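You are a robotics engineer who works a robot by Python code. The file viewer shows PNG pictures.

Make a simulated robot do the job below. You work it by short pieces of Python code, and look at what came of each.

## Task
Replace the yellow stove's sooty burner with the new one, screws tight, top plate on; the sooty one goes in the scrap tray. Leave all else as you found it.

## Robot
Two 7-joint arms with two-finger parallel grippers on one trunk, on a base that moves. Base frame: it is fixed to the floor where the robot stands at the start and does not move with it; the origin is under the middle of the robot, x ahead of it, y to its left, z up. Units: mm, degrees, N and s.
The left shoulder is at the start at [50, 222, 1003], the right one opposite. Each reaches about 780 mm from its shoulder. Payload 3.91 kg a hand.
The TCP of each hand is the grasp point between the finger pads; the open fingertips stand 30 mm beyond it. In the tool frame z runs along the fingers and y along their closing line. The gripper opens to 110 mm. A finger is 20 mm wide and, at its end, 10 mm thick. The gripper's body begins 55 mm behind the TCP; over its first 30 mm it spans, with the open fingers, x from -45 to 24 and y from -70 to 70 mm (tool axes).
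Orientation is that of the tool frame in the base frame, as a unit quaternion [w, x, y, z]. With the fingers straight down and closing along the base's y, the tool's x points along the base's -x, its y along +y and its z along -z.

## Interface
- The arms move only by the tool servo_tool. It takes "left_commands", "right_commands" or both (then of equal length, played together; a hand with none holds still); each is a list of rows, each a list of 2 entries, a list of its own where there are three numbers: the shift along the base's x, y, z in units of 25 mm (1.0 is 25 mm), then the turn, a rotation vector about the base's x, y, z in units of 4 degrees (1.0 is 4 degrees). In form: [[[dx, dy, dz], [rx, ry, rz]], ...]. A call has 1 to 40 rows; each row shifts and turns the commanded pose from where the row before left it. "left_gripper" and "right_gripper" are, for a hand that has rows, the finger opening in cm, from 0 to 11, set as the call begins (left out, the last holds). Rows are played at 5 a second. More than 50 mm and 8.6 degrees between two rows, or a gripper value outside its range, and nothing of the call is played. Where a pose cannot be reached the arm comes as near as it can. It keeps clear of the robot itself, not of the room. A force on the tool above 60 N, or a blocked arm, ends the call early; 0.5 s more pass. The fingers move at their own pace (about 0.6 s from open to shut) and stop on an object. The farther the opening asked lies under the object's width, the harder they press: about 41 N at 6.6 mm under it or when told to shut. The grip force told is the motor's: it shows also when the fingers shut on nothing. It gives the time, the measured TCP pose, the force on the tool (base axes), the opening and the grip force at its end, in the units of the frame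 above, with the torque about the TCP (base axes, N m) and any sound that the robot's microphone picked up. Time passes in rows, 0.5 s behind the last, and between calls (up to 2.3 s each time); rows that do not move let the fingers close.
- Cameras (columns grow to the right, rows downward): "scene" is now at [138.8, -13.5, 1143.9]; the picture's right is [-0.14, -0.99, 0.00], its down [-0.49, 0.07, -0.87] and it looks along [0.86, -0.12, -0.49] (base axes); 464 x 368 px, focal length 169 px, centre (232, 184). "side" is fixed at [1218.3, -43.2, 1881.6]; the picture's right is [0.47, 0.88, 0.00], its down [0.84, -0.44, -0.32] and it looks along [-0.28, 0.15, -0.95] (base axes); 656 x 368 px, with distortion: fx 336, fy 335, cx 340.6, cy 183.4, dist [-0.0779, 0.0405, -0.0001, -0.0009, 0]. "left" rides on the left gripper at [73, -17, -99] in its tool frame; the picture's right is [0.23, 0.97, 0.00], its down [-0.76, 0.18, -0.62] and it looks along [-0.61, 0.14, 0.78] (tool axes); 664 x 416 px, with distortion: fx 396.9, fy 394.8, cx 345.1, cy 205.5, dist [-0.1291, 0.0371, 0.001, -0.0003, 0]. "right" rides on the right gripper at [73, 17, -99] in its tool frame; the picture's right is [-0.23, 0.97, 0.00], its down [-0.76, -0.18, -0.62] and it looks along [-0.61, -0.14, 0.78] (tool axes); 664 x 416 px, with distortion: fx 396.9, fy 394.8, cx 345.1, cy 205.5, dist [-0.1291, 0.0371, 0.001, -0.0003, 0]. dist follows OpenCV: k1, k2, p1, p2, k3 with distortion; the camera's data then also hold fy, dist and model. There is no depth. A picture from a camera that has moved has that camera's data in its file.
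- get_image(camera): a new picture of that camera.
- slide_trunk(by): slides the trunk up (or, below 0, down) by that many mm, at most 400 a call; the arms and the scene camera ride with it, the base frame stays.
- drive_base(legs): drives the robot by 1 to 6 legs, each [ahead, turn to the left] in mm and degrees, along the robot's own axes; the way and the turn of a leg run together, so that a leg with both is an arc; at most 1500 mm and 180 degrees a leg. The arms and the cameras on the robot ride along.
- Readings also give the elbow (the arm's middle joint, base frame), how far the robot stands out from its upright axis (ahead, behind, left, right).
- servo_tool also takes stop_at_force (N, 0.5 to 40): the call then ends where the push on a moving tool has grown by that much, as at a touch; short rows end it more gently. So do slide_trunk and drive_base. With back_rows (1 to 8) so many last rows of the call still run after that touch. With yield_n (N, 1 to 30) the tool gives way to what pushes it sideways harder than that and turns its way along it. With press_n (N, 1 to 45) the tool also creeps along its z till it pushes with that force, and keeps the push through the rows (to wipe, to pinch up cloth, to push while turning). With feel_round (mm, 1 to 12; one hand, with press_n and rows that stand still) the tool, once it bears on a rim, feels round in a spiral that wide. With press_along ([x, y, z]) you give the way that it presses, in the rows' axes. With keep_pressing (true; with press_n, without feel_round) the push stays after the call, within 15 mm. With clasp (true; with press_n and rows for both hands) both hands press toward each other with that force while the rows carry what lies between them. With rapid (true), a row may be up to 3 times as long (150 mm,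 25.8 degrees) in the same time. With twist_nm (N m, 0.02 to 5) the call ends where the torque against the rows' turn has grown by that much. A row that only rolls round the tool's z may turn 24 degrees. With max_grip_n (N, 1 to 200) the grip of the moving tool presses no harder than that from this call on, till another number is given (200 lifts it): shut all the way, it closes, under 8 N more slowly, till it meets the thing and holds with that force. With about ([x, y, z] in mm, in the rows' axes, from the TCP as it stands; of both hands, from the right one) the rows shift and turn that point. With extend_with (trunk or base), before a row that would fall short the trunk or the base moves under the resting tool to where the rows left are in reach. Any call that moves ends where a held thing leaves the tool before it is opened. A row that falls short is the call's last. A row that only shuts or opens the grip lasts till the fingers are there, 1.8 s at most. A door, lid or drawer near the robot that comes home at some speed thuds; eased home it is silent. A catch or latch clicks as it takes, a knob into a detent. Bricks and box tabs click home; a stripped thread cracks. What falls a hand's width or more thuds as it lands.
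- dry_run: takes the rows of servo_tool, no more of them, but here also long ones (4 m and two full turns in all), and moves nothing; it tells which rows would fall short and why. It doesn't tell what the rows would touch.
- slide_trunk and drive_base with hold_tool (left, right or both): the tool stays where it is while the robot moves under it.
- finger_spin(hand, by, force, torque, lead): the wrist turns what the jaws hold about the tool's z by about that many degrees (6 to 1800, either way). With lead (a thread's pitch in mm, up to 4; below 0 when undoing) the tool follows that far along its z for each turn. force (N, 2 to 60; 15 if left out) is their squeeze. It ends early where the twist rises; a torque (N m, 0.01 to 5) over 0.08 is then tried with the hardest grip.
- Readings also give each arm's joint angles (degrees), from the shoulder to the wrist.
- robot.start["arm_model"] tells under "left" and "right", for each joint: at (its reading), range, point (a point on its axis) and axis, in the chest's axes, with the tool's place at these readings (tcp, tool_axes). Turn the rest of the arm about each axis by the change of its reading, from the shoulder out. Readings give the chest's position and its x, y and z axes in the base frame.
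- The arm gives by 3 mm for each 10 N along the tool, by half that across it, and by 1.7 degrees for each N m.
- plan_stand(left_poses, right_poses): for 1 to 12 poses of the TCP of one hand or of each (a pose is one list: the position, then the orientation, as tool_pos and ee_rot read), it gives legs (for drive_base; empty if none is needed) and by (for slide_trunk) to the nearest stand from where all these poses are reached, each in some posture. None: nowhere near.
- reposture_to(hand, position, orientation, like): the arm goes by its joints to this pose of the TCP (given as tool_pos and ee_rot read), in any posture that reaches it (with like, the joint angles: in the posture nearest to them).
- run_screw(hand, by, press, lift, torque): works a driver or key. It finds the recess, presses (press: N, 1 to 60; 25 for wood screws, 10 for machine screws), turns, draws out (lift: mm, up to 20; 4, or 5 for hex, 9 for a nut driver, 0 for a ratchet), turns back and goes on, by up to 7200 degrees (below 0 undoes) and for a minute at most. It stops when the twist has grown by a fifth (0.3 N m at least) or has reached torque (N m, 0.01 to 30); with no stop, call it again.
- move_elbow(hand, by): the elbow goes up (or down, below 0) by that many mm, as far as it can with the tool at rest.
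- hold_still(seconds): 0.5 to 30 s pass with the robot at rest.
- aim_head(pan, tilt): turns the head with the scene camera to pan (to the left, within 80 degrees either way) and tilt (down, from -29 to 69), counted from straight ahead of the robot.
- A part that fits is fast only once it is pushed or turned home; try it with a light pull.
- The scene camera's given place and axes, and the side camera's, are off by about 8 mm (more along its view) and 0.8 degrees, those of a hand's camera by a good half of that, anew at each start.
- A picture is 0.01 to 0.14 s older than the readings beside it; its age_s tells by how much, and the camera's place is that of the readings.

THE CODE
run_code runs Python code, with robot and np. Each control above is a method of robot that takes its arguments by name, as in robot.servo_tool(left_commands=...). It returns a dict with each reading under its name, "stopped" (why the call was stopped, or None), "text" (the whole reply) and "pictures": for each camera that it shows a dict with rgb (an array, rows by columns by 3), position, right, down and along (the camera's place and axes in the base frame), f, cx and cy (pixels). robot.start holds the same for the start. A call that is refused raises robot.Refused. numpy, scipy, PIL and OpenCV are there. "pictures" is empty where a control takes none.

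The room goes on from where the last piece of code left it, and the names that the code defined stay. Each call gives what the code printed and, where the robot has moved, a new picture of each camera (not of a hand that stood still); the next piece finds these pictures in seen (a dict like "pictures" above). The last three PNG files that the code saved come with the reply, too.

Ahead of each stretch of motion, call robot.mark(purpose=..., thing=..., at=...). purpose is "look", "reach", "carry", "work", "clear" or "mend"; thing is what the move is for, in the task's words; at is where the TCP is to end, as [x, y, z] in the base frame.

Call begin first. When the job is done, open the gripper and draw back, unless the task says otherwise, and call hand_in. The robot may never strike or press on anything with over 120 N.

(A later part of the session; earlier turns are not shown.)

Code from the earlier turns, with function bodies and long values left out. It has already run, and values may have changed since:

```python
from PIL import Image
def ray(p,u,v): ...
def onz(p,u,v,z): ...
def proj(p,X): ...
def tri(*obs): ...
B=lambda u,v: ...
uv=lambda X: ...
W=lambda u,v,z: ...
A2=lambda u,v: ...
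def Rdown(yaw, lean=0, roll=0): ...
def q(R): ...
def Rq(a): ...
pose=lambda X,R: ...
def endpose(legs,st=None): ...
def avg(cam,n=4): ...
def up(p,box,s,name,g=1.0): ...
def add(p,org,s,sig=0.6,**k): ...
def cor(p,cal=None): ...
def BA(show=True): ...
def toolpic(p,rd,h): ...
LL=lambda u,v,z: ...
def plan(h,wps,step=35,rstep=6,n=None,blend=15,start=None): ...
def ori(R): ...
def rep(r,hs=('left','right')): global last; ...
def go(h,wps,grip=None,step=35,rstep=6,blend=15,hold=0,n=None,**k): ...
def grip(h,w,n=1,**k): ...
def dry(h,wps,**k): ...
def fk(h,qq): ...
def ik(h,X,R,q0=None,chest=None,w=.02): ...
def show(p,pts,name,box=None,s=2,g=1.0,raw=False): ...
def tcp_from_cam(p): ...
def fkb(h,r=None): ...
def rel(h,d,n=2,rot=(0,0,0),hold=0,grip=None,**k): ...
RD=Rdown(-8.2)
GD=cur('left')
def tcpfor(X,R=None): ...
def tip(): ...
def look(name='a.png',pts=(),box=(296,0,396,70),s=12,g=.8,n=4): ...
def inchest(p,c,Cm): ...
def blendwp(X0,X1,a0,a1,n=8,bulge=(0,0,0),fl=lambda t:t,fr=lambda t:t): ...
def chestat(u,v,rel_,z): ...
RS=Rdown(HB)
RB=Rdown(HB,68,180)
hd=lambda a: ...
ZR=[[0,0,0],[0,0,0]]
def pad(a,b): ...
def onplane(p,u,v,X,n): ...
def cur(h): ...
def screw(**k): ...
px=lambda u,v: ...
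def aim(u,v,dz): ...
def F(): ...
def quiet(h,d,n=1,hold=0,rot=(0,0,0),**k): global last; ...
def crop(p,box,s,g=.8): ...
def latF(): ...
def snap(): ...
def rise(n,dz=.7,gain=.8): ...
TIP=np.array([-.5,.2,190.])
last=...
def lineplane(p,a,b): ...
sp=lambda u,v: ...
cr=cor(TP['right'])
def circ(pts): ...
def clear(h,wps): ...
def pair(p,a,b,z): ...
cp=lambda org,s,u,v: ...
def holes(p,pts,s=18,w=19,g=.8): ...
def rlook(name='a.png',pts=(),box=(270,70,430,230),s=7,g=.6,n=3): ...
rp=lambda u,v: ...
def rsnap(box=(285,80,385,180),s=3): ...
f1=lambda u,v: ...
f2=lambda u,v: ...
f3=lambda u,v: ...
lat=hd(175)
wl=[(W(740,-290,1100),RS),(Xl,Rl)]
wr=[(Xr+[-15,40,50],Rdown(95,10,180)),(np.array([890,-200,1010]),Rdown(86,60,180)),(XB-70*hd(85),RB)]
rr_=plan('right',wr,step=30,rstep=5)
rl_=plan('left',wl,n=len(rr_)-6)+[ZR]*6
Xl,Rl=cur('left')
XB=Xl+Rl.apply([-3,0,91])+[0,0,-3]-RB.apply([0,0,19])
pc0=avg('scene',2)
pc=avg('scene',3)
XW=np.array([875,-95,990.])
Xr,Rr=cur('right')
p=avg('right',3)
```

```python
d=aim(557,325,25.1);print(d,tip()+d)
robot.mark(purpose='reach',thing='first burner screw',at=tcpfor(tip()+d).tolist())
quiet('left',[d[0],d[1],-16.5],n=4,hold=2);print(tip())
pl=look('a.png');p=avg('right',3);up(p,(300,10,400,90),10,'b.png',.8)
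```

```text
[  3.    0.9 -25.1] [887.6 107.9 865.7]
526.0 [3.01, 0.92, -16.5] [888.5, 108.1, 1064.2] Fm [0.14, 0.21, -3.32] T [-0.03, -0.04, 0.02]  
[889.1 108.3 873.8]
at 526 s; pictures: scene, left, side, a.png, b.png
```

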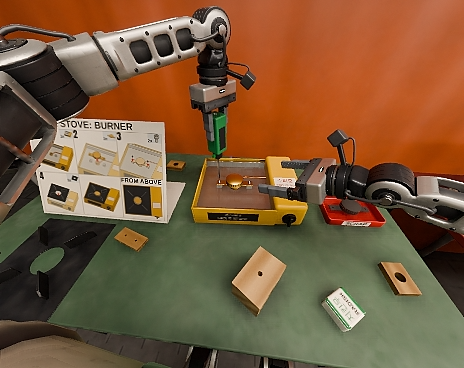

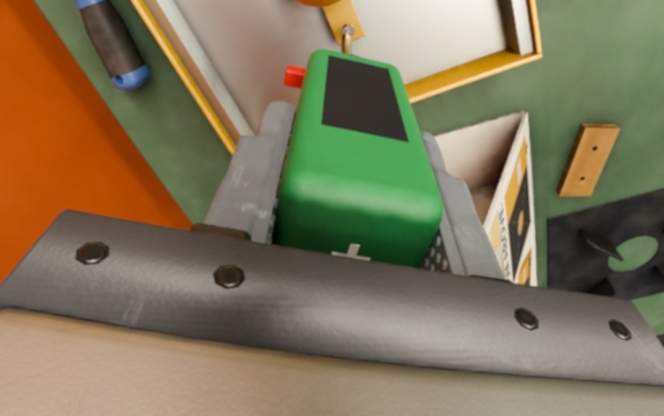

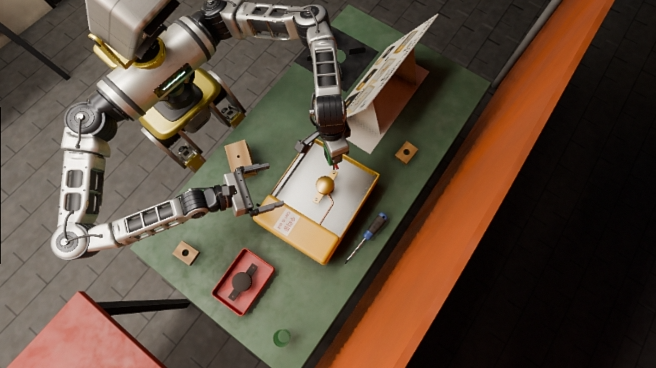

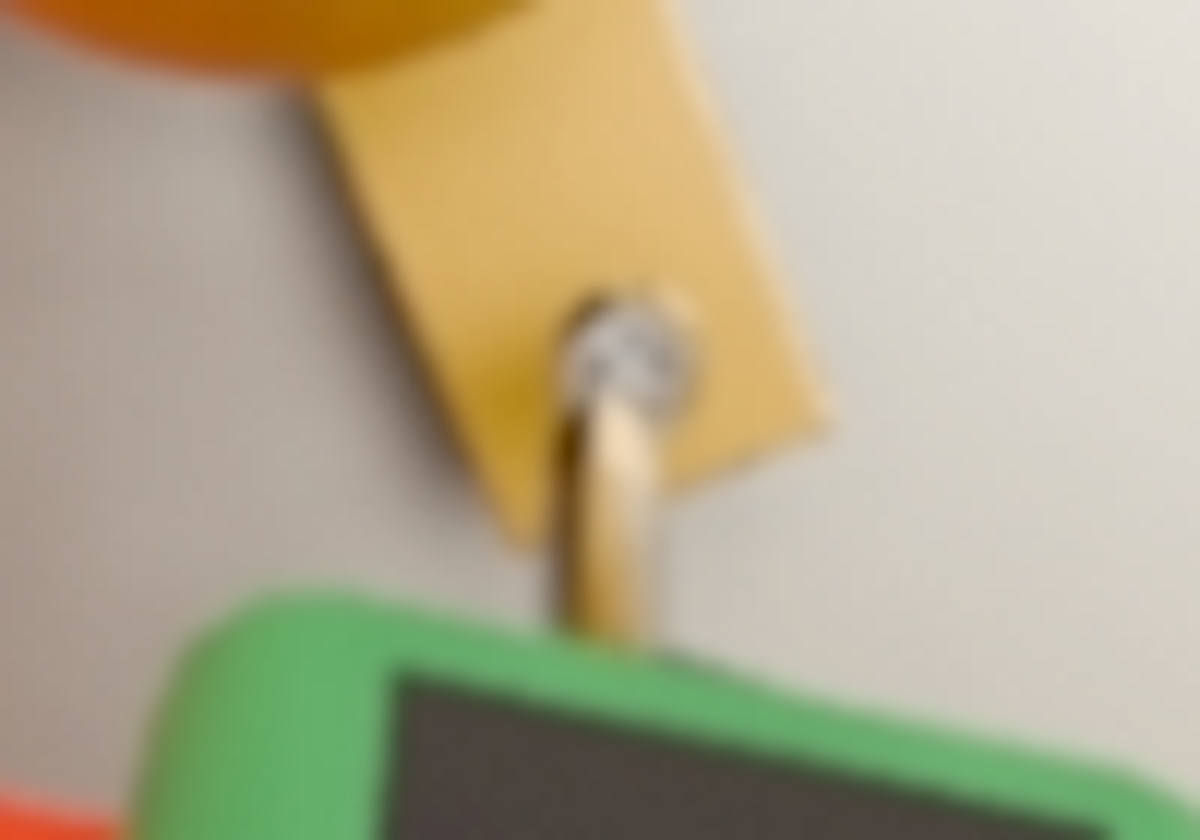

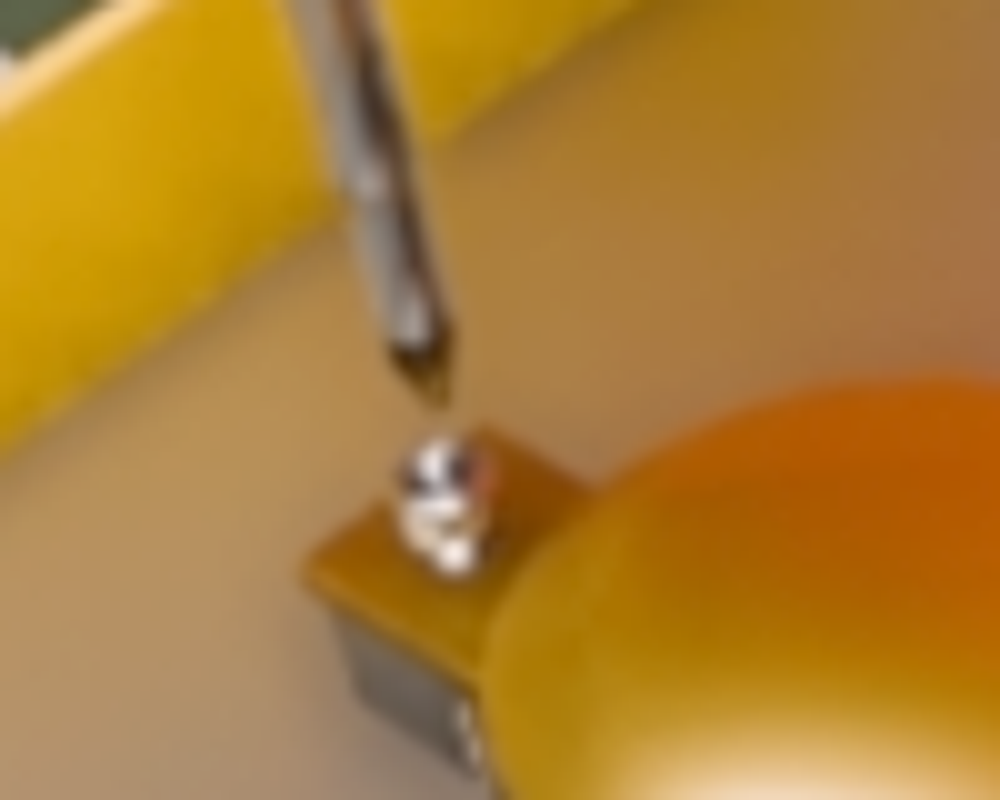

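```python
d=aim(628,368,8.1);print(d,tip()+d)
quiet('left',[d[0]*.8,d[1]*.8,-1],n=1,hold=2);print(tip())
pl=look('a.png');p=avg('right',3);up(p,(300,10,400,90),10,'b.png',.8)
```

```text
[-1.1 -1.2 -8.1] [888.  107.1 865.7]
526.7 [-0.85, -0.92, -1.0] [887.9, 106.3, 1063.9] Fm [0.28, -0.14, -3.66] T [0.0, -0.01, 0.0]  
[887.9 107.2 873.5]
at 527 s; pictures: scene, side, a.png, b.png
```

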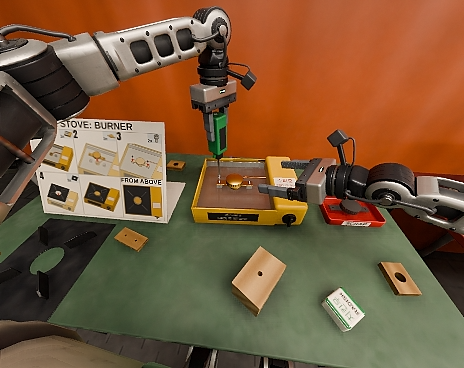

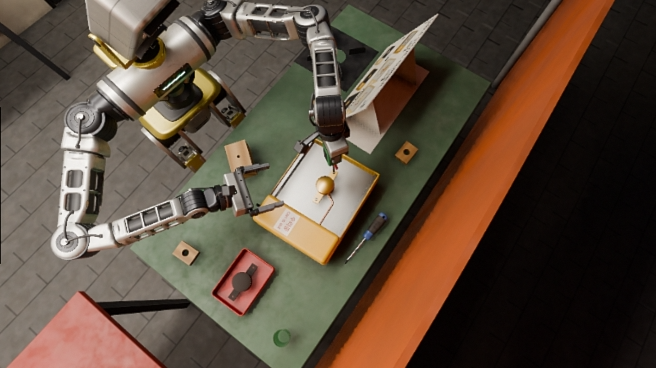

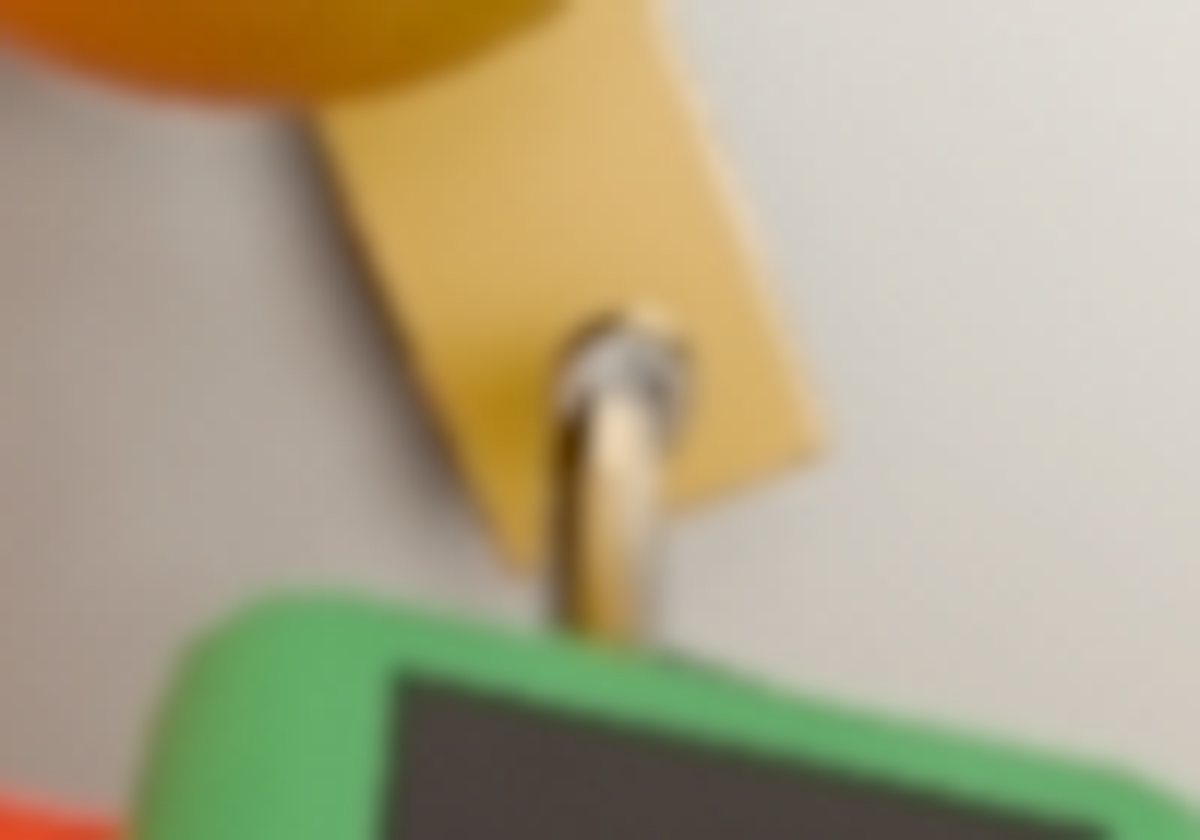

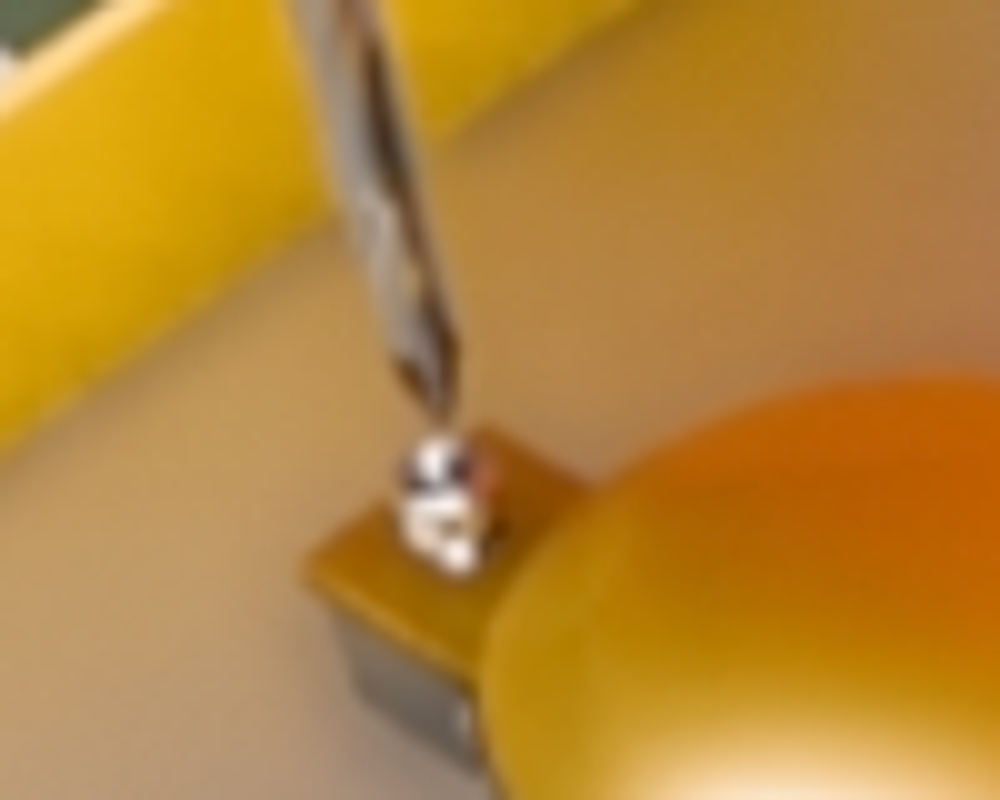

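```python
robot.mark(purpose='work',thing='first burner screw',at=tcpfor([887.5,107.6,861.4]).tolist())
r=screw(by=3600,press=15,lift=4)
pl=look('a.png');p=avg('right',3);up(p,(280,0,500,160),5,'b.png',.8)
```

```text
t 548.1 stopped the twist has grown chest [438.8, -226.4, 1133.6] {'heard': 'click', 'stops so far': 1, 'turned': 0.0}
  left [886.6, 108.6, 1052.0] yaw 86.8 z-axis(deg) 0.1 -0.5 F [-0.2, -0.1, -5.3] T [-0.08, 0.03, 0.08] w 41.8 41.0 q [102.3, 26.6, -89.5, 69.7, -81.4, 99.1, -70.1] elb [615.7, 204.6, 1190.2]
, tilt: [12.0, 41.9]
heard: click
stops so far: 1
turned: 0.0
stopped: the twist has grown
tip [886.9 107.6 861.3]
at 548 s; pictures: scene, left, side, a.png, b.png
```

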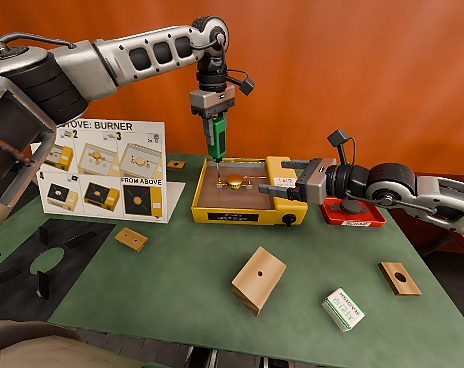

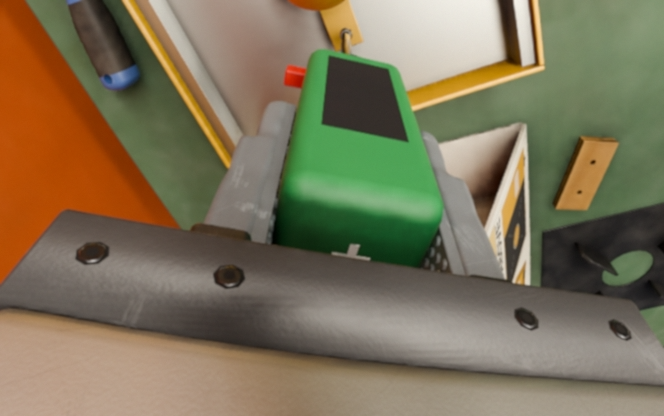

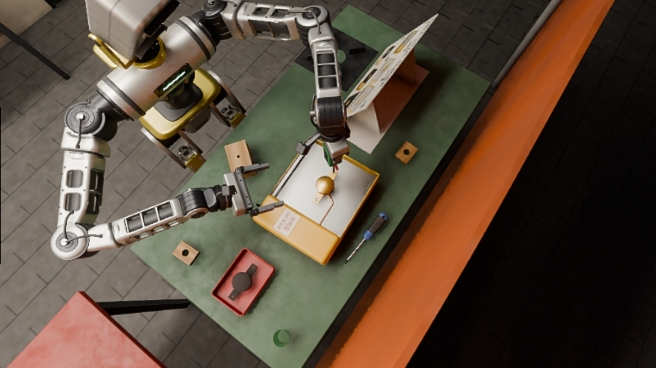

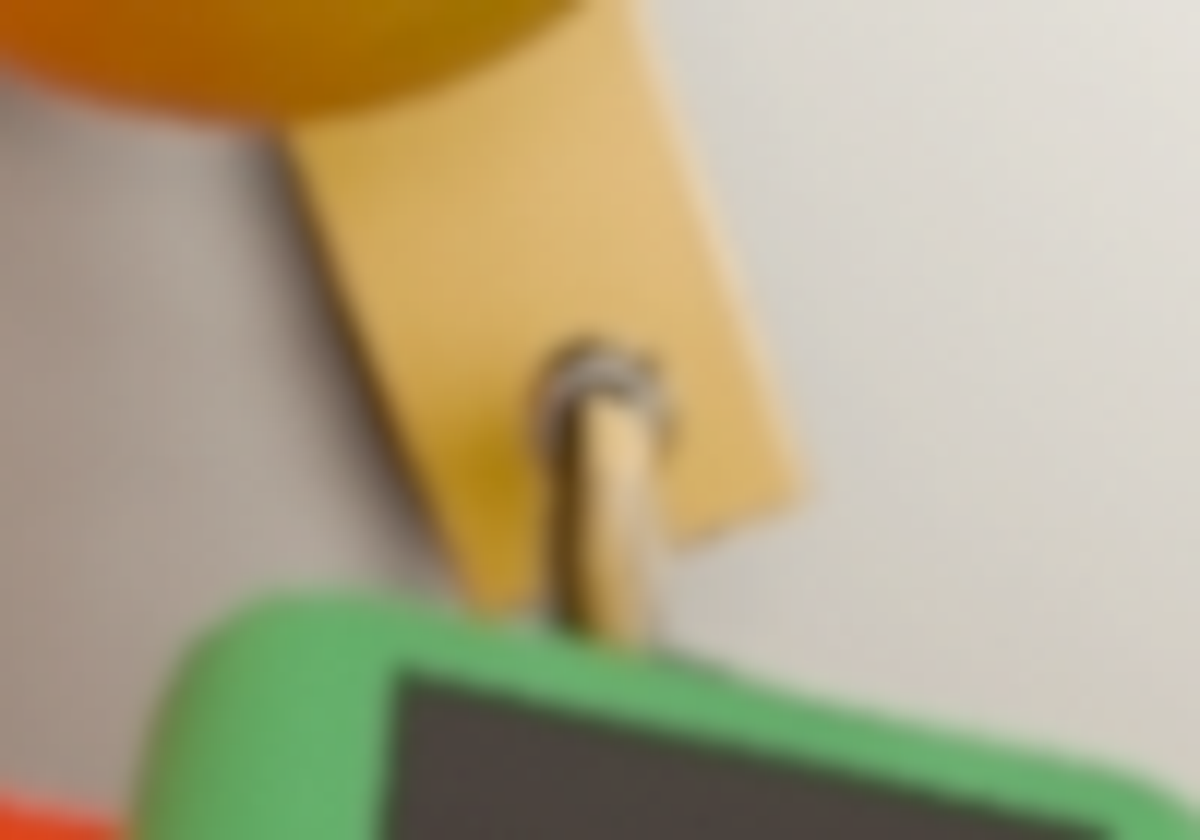

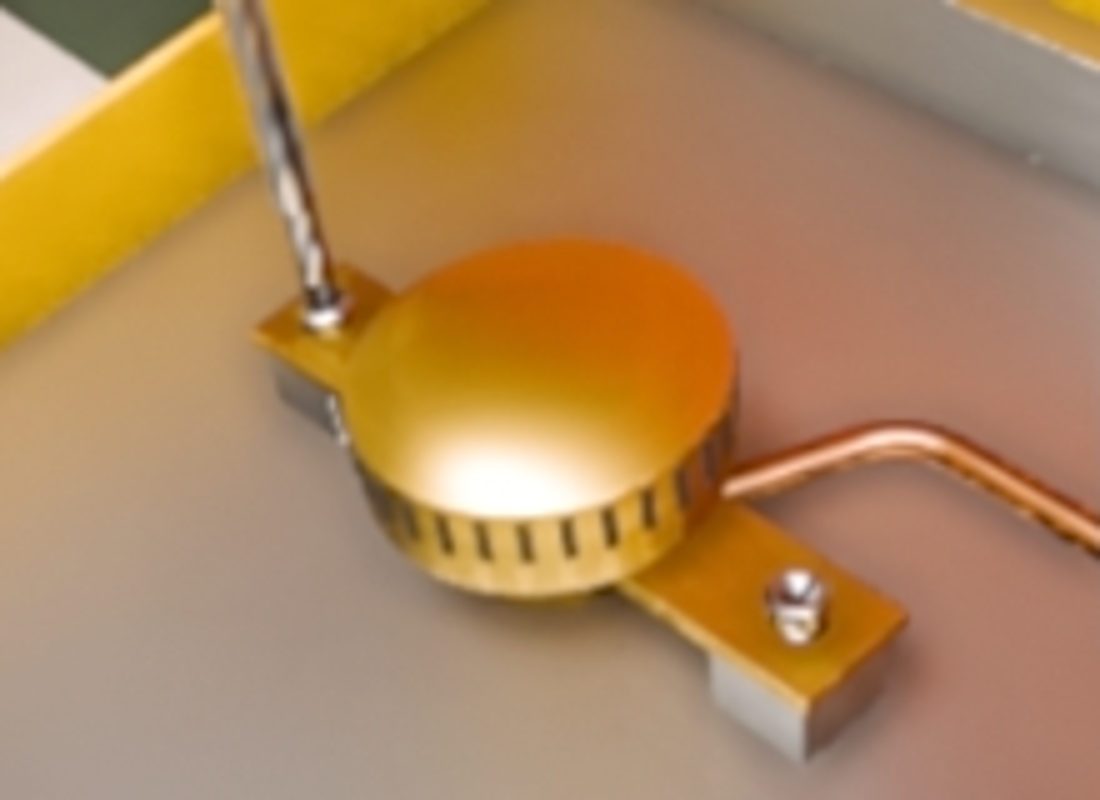

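```python
S2=np.array([939.5,17.9,865.7])
robot.mark(purpose='reach',thing='second burner screw',at=tcpfor(S2).tolist())
X,R=cur('left')
wp=[(X+[0,0,15],R),(X+[2,-3,42],RS),(tcpfor(S2+[-2,3,38]),RS),(tcpfor(S2+[0,0,13]),RS)]
go('left',wp,step=14,blend=6,hold=2);print(tip())
pl=look('a.png');p=avg('right',3);up(p,(280,0,500,160),5,'b.png',.8)
```

```text
t 551.5 stopped None chest [438.7, -226.5, 1133.7] {'left_mean force': [0.17, -0.18, -3.4], 'right_mean force': [0.04, -0.11, 0.34], "left joints allow a turn about the tool's z of": [100.0, -240.0], 'stops so far': 1}
  left [940.4, 16.8, 1070.5] yaw 85.0 z-axis(deg) 0.1 0.1 F [0.6, 0.3, -3.3] T [-0.01, -0.01, -0.02] w 41.8 40.6 q [103.5, 6.0, -88.7, 49.4, -81.5, 100.7, -71.5] elb [670.8, 110.6, 1204.7]
[941.1  17.5 880.2]
at 551 s; pictures: scene, left, side, a.png, b.png
```

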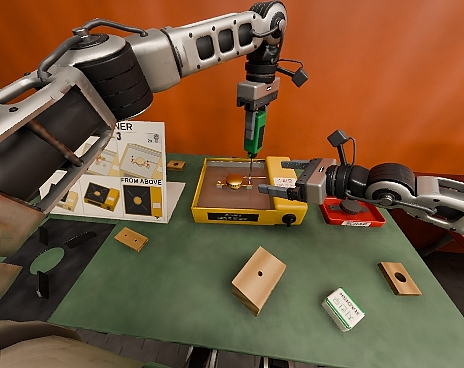

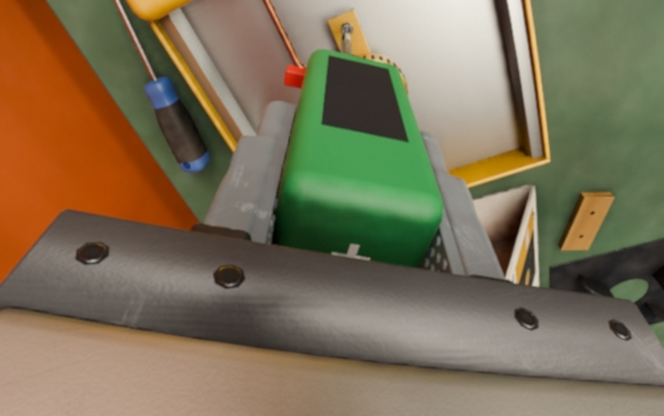

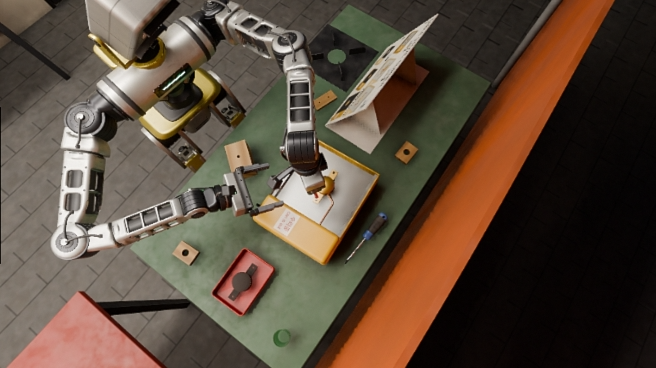

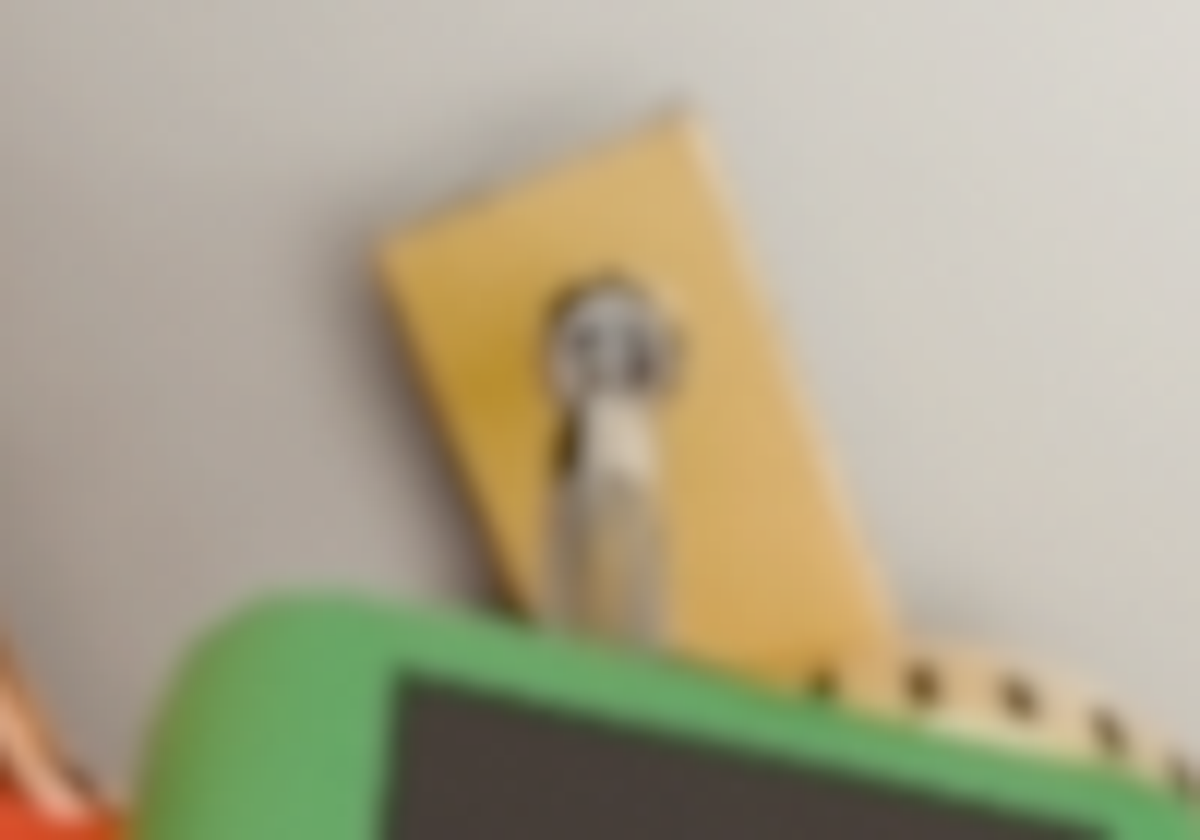

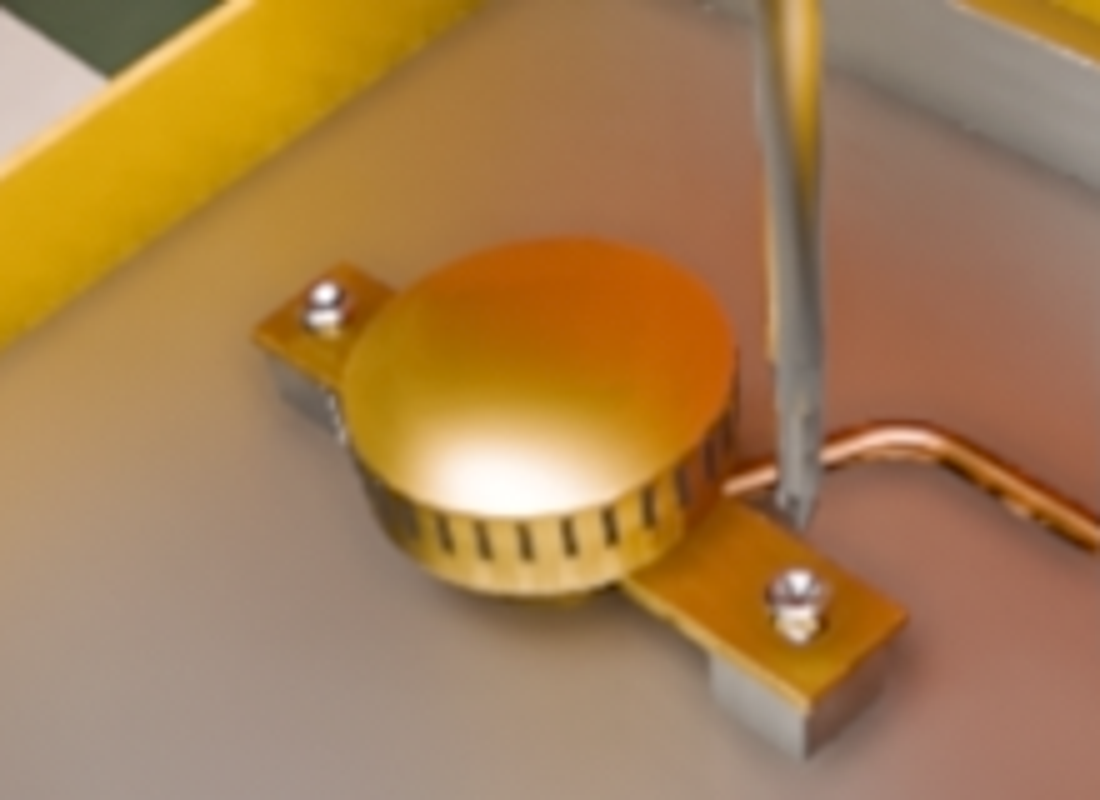

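```python
d=aim(612,355,14.5);print(d,tip()+d)
quiet('left',[d[0],d[1],-6],n=2,hold=2);print(tip())
pl=look('a.png');p=avg('right',3);up(p,(390,70,490,150),10,'b.png',.8)
```

```text
[ -0.3  -0.3 -14.5] [940.8  17.2 865.7]
552.3 [-0.26, -0.27, -6.0] [939.7, 18.0, 1064.2] Fm [0.25, 0.19, -3.29] T [0.0, -0.05, 0.0]  
[939.5  18.7 874.1]
at 552 s; pictures: scene, left, side, a.png, b.png
```

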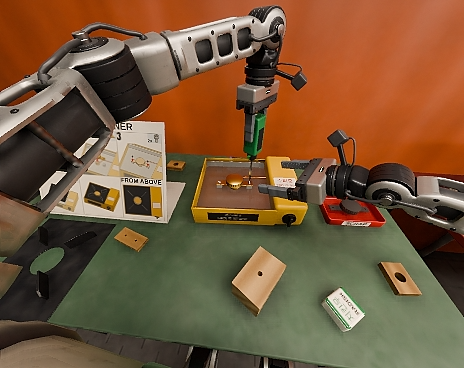

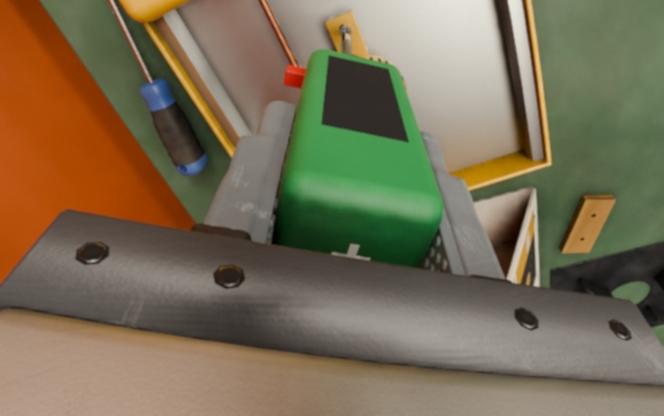

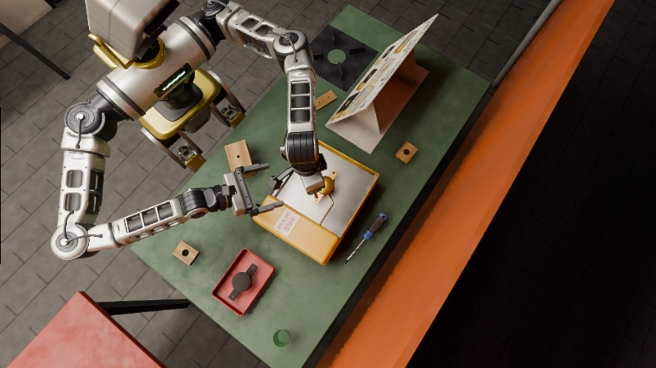

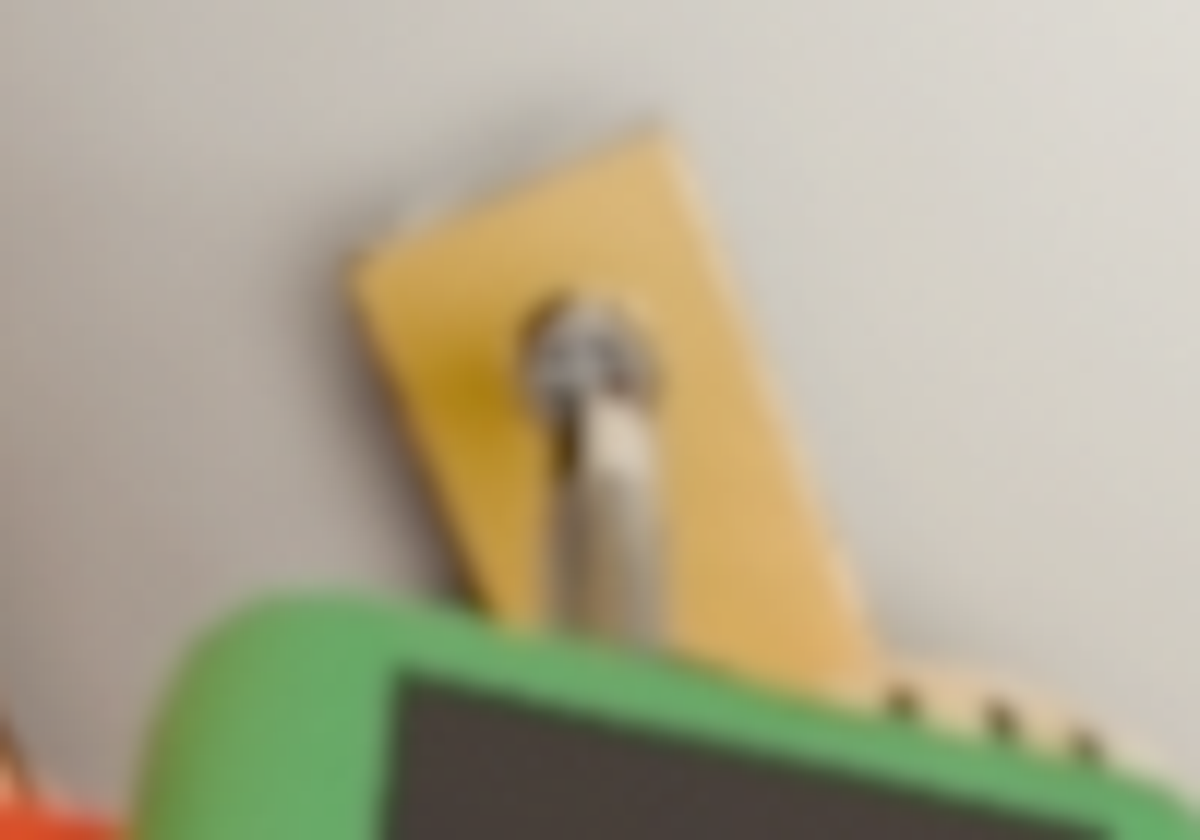

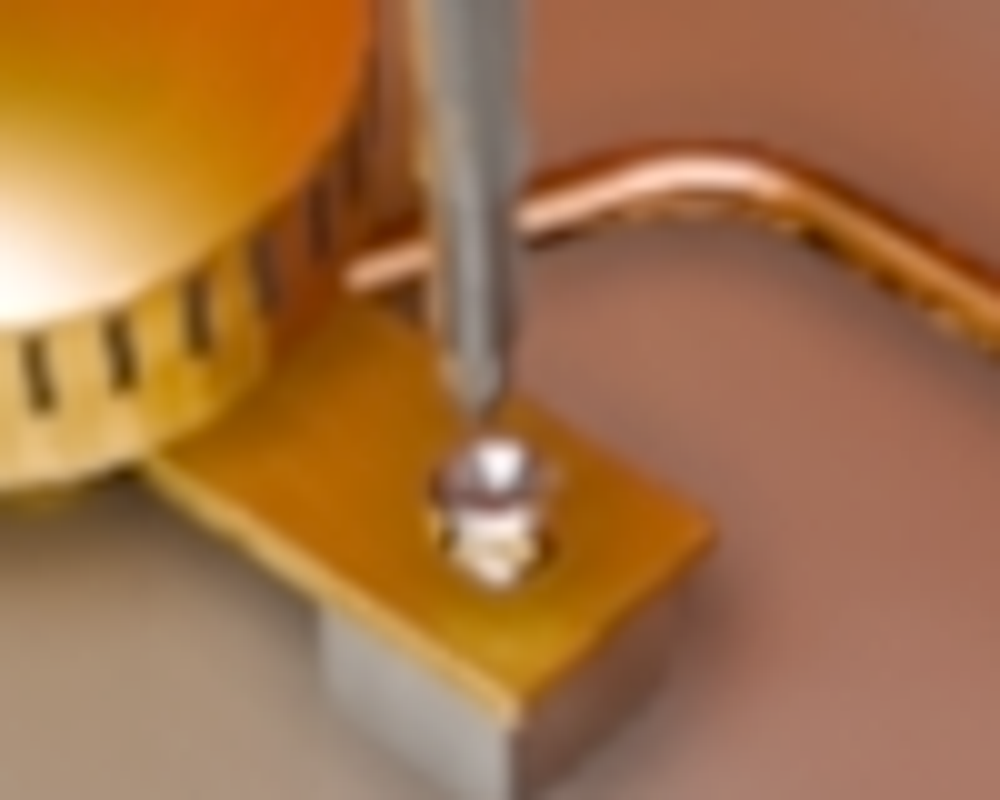

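```python
print(aim(588,372,8.4))
robot.mark(purpose='work',thing='second burner screw',at=tcpfor([940,17.8,861.4]).tolist())
r=screw(by=3600,press=15,lift=4)
pl=look('a.png');p=avg('right',3);up(p,(280,0,500,160),5,'b.png',.8)
```

```text
[ 1.3 -0.5 -8.4]
t 573.7 stopped the twist has grown chest [438.7, -226.5, 1133.7] {'heard': 'click', 'stops so far': 1, 'turned': 0.0}
  left [940.7, 18.2, 1052.2] yaw 86.6 z-axis(deg) -0.3 -0.2 F [0.1, -0.7, -3.5] T [-0.02, 0.01, 0.08] w 41.8 41.1 q [101.7, 6.5, -89.2, 50.7, -82.0, 99.2, -69.3] elb [671.4, 117.8, 1196.8]
, tilt: [12.0, 41.9]
heard: click
stops so far: 1
turned: 0.0
stopped: the twist has grown
tip [940.   18.  862.1]
at 574 s; pictures: scene, left, side, a.png, b.png
```

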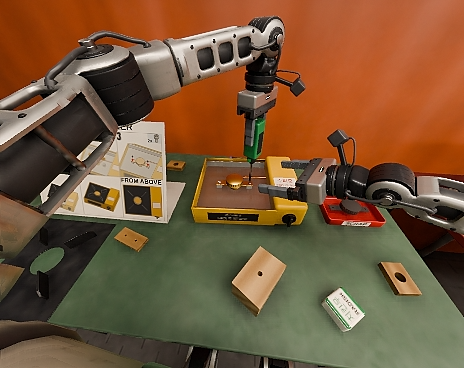

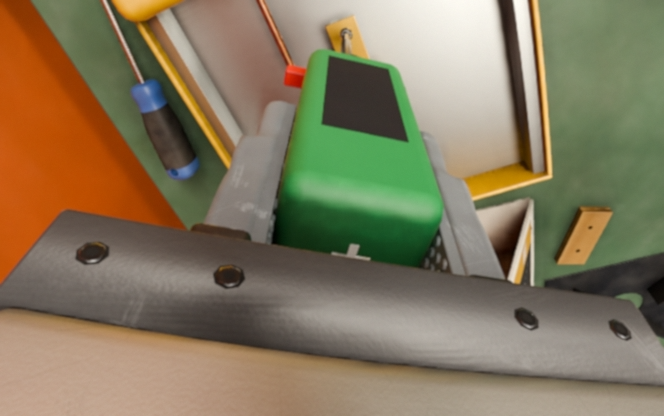

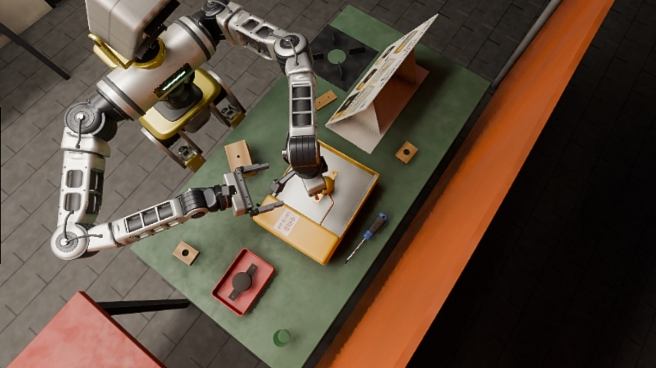

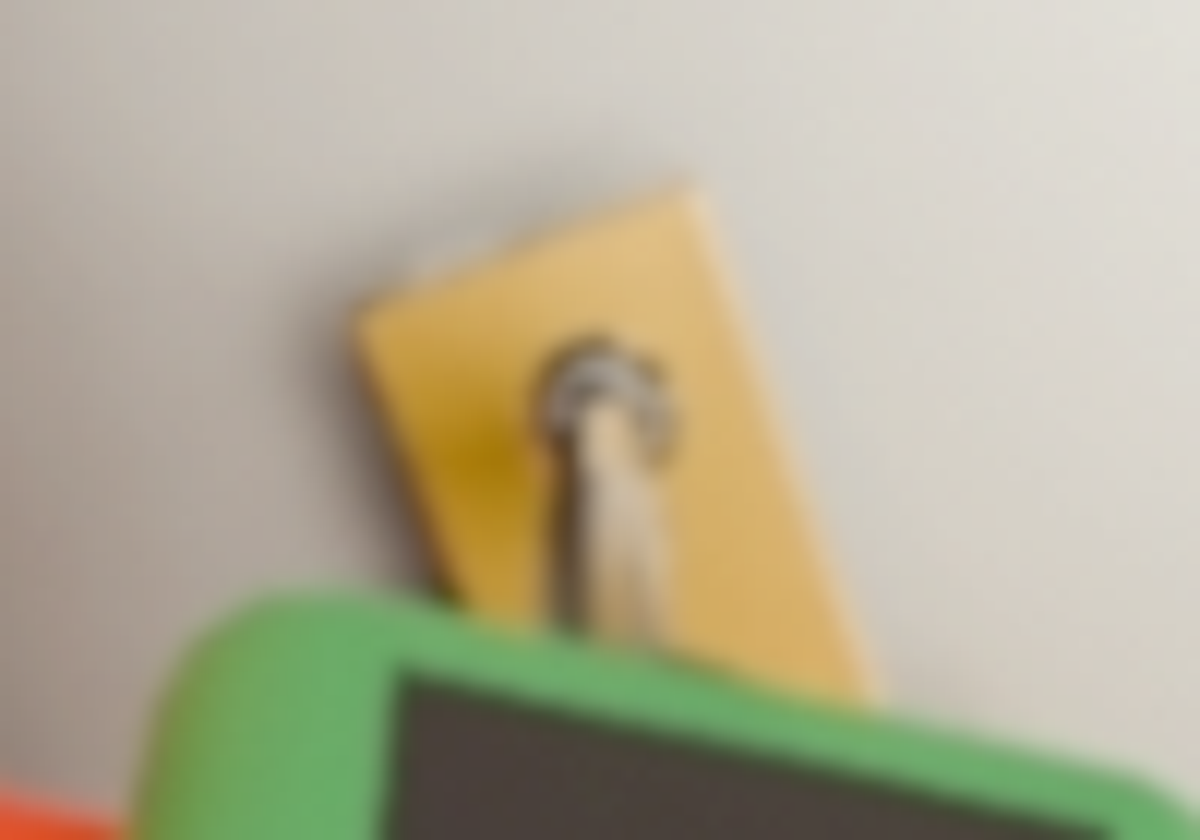

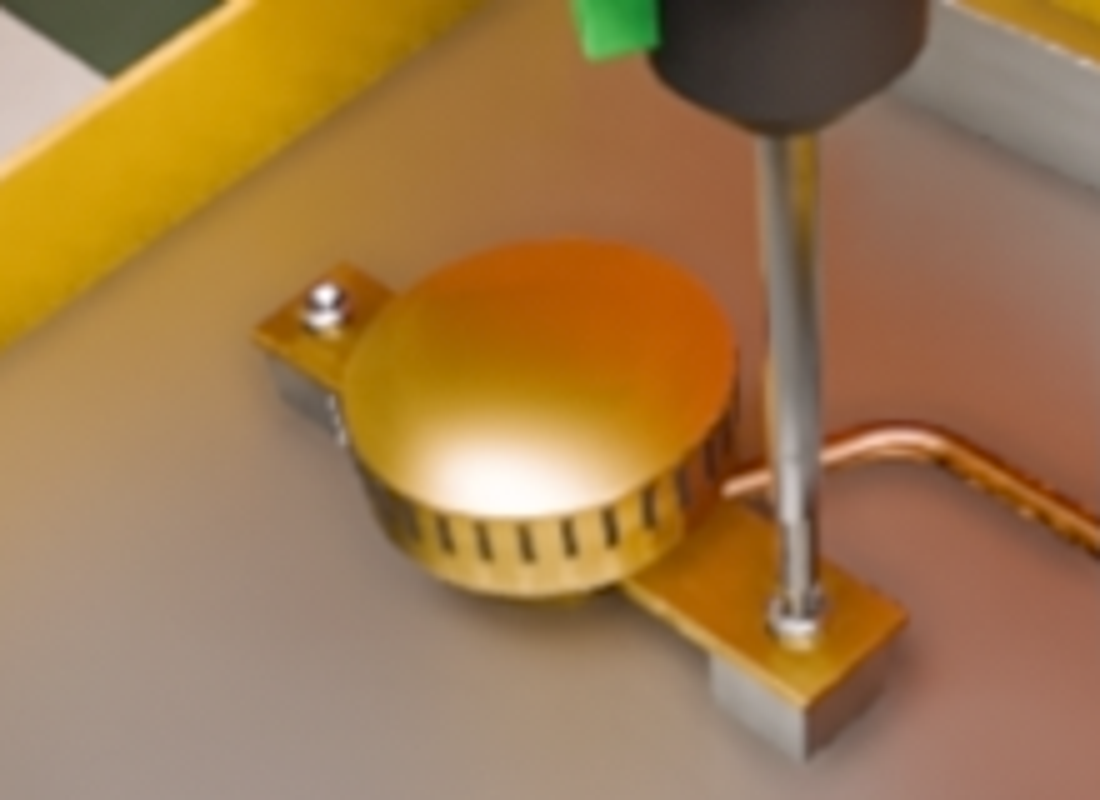

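```python
HB=np.array([693.1,-139.9,867]);SC=np.array([913.4,63.2,875])
cor4=[SC+a*125*hd(30.2)+b*112*hd(120.2) for a in(-1,1) for b in (-1,1)]
for XP,RP in [([850,-330,1010],Rdown(95,85,180)),([800,-350,1010],Rdown(85,85,180)),([760,-360,1010],Rdown(78,85,180)),([780,-360,1030],Rdown(80,80,180))]:
    print(XP,[np.round(proj(cr,RP.inv().apply(P-np.array(XP)))).tolist() for P in [HB,SC]+cor4])
    dry('right',[(np.array(XP,float),RP)])
X,R=cur('left')
wl=[(X+[0,0,15],R),(X+[-5,0,62],RS),(W(640,-400,1112),Rdown(25)),(tcpfor(HB+[0,0,40],RD),RD),(tcpfor(HB+[0,0,18],RD),RD)]
print([np.round(w[0]) for w in wl],GD,TIP)
dry('left',wl);clear('left',wl)
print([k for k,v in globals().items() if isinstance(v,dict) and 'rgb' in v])
```

```text
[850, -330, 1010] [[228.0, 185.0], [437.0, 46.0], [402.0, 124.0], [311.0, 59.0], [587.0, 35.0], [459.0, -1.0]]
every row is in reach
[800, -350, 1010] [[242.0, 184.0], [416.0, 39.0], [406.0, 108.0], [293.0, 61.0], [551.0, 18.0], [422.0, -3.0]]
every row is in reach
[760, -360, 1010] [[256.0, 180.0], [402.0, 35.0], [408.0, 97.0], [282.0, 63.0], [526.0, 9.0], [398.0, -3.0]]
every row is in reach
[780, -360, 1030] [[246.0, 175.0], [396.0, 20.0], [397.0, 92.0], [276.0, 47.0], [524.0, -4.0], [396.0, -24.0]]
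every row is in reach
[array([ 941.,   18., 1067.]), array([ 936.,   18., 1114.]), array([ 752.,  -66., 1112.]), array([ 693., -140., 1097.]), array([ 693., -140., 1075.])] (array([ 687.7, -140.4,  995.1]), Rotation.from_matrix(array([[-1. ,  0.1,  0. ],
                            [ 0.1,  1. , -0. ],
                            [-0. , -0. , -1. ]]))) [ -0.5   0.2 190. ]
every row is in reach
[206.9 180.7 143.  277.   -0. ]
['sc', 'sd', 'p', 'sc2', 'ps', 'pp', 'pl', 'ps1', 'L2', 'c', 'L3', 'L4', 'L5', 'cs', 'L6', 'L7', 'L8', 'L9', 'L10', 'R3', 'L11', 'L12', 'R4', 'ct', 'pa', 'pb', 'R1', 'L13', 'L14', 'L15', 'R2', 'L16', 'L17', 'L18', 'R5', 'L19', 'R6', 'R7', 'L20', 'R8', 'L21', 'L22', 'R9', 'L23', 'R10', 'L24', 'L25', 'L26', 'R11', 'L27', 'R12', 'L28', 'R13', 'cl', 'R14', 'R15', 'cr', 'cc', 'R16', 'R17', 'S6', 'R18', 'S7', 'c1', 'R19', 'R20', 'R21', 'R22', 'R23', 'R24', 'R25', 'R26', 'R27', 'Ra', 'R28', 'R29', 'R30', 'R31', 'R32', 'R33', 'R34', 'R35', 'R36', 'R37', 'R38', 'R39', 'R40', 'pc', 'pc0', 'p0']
at 574 s; pictures: scene, side
```

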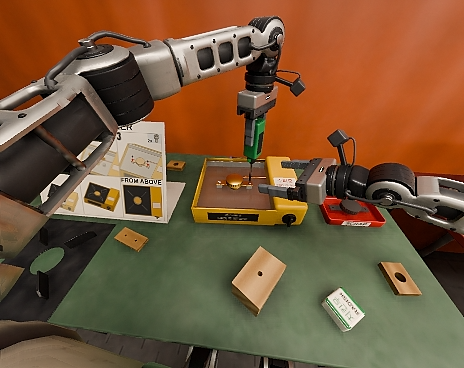

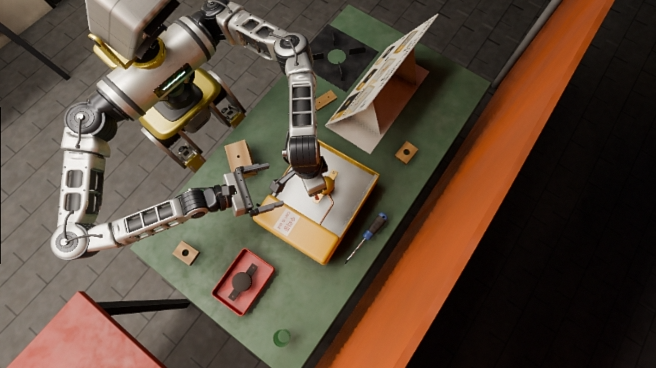

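```python
robot.mark(purpose='clear',thing='second burner screw',at=(X+[-3,0,55]).tolist())
go('left',[(X+[0,0,15],R),(X+[-3,0,55],RS)],step=16,blend=5)
p=avg('right',6);R41=p;up(p,(280,0,500,160),5,'a.png',.8)
ims=[]
for k in ['R2','R3','R4','R5','R6','R7']:
    q=globals()[k];print(k,np.round(q['position']));ims.append(np.array(Image.fromarray(q['rgb']).resize((498,312))))
Image.fromarray(np.vstack([np.hstack(ims[:3]),np.hstack(ims[3:])])).save('b.png')
```

```text
t 575.4 stopped None chest [438.7, -226.5, 1133.7] {"left joints allow a turn about the tool's z of": [90.0, -250.0], 'stops so far': 1}
  left [938.0, 18.5, 1109.2] yaw 84.7 z-axis(deg) 0.0 0.0 F [0.5, 1.0, -3.2] T [-0.03, -0.03, 0.02] w 41.8 40.8 q [107.1, 4.0, -87.3, 44.6, -80.5, 104.8, -73.7] elb [672.3, 102.7, 1221.2]
R2 [ 883. -161. 1094.]
R3 [ 883. -161. 1094.]
R4 [ 883. -161. 1094.]
R5 [ 883. -161. 1094.]
R6 [ 883. -160. 1095.]
R7 [ 883. -160. 1094.]
at 575 s; pictures: scene, left, side, a.png, b.png
```

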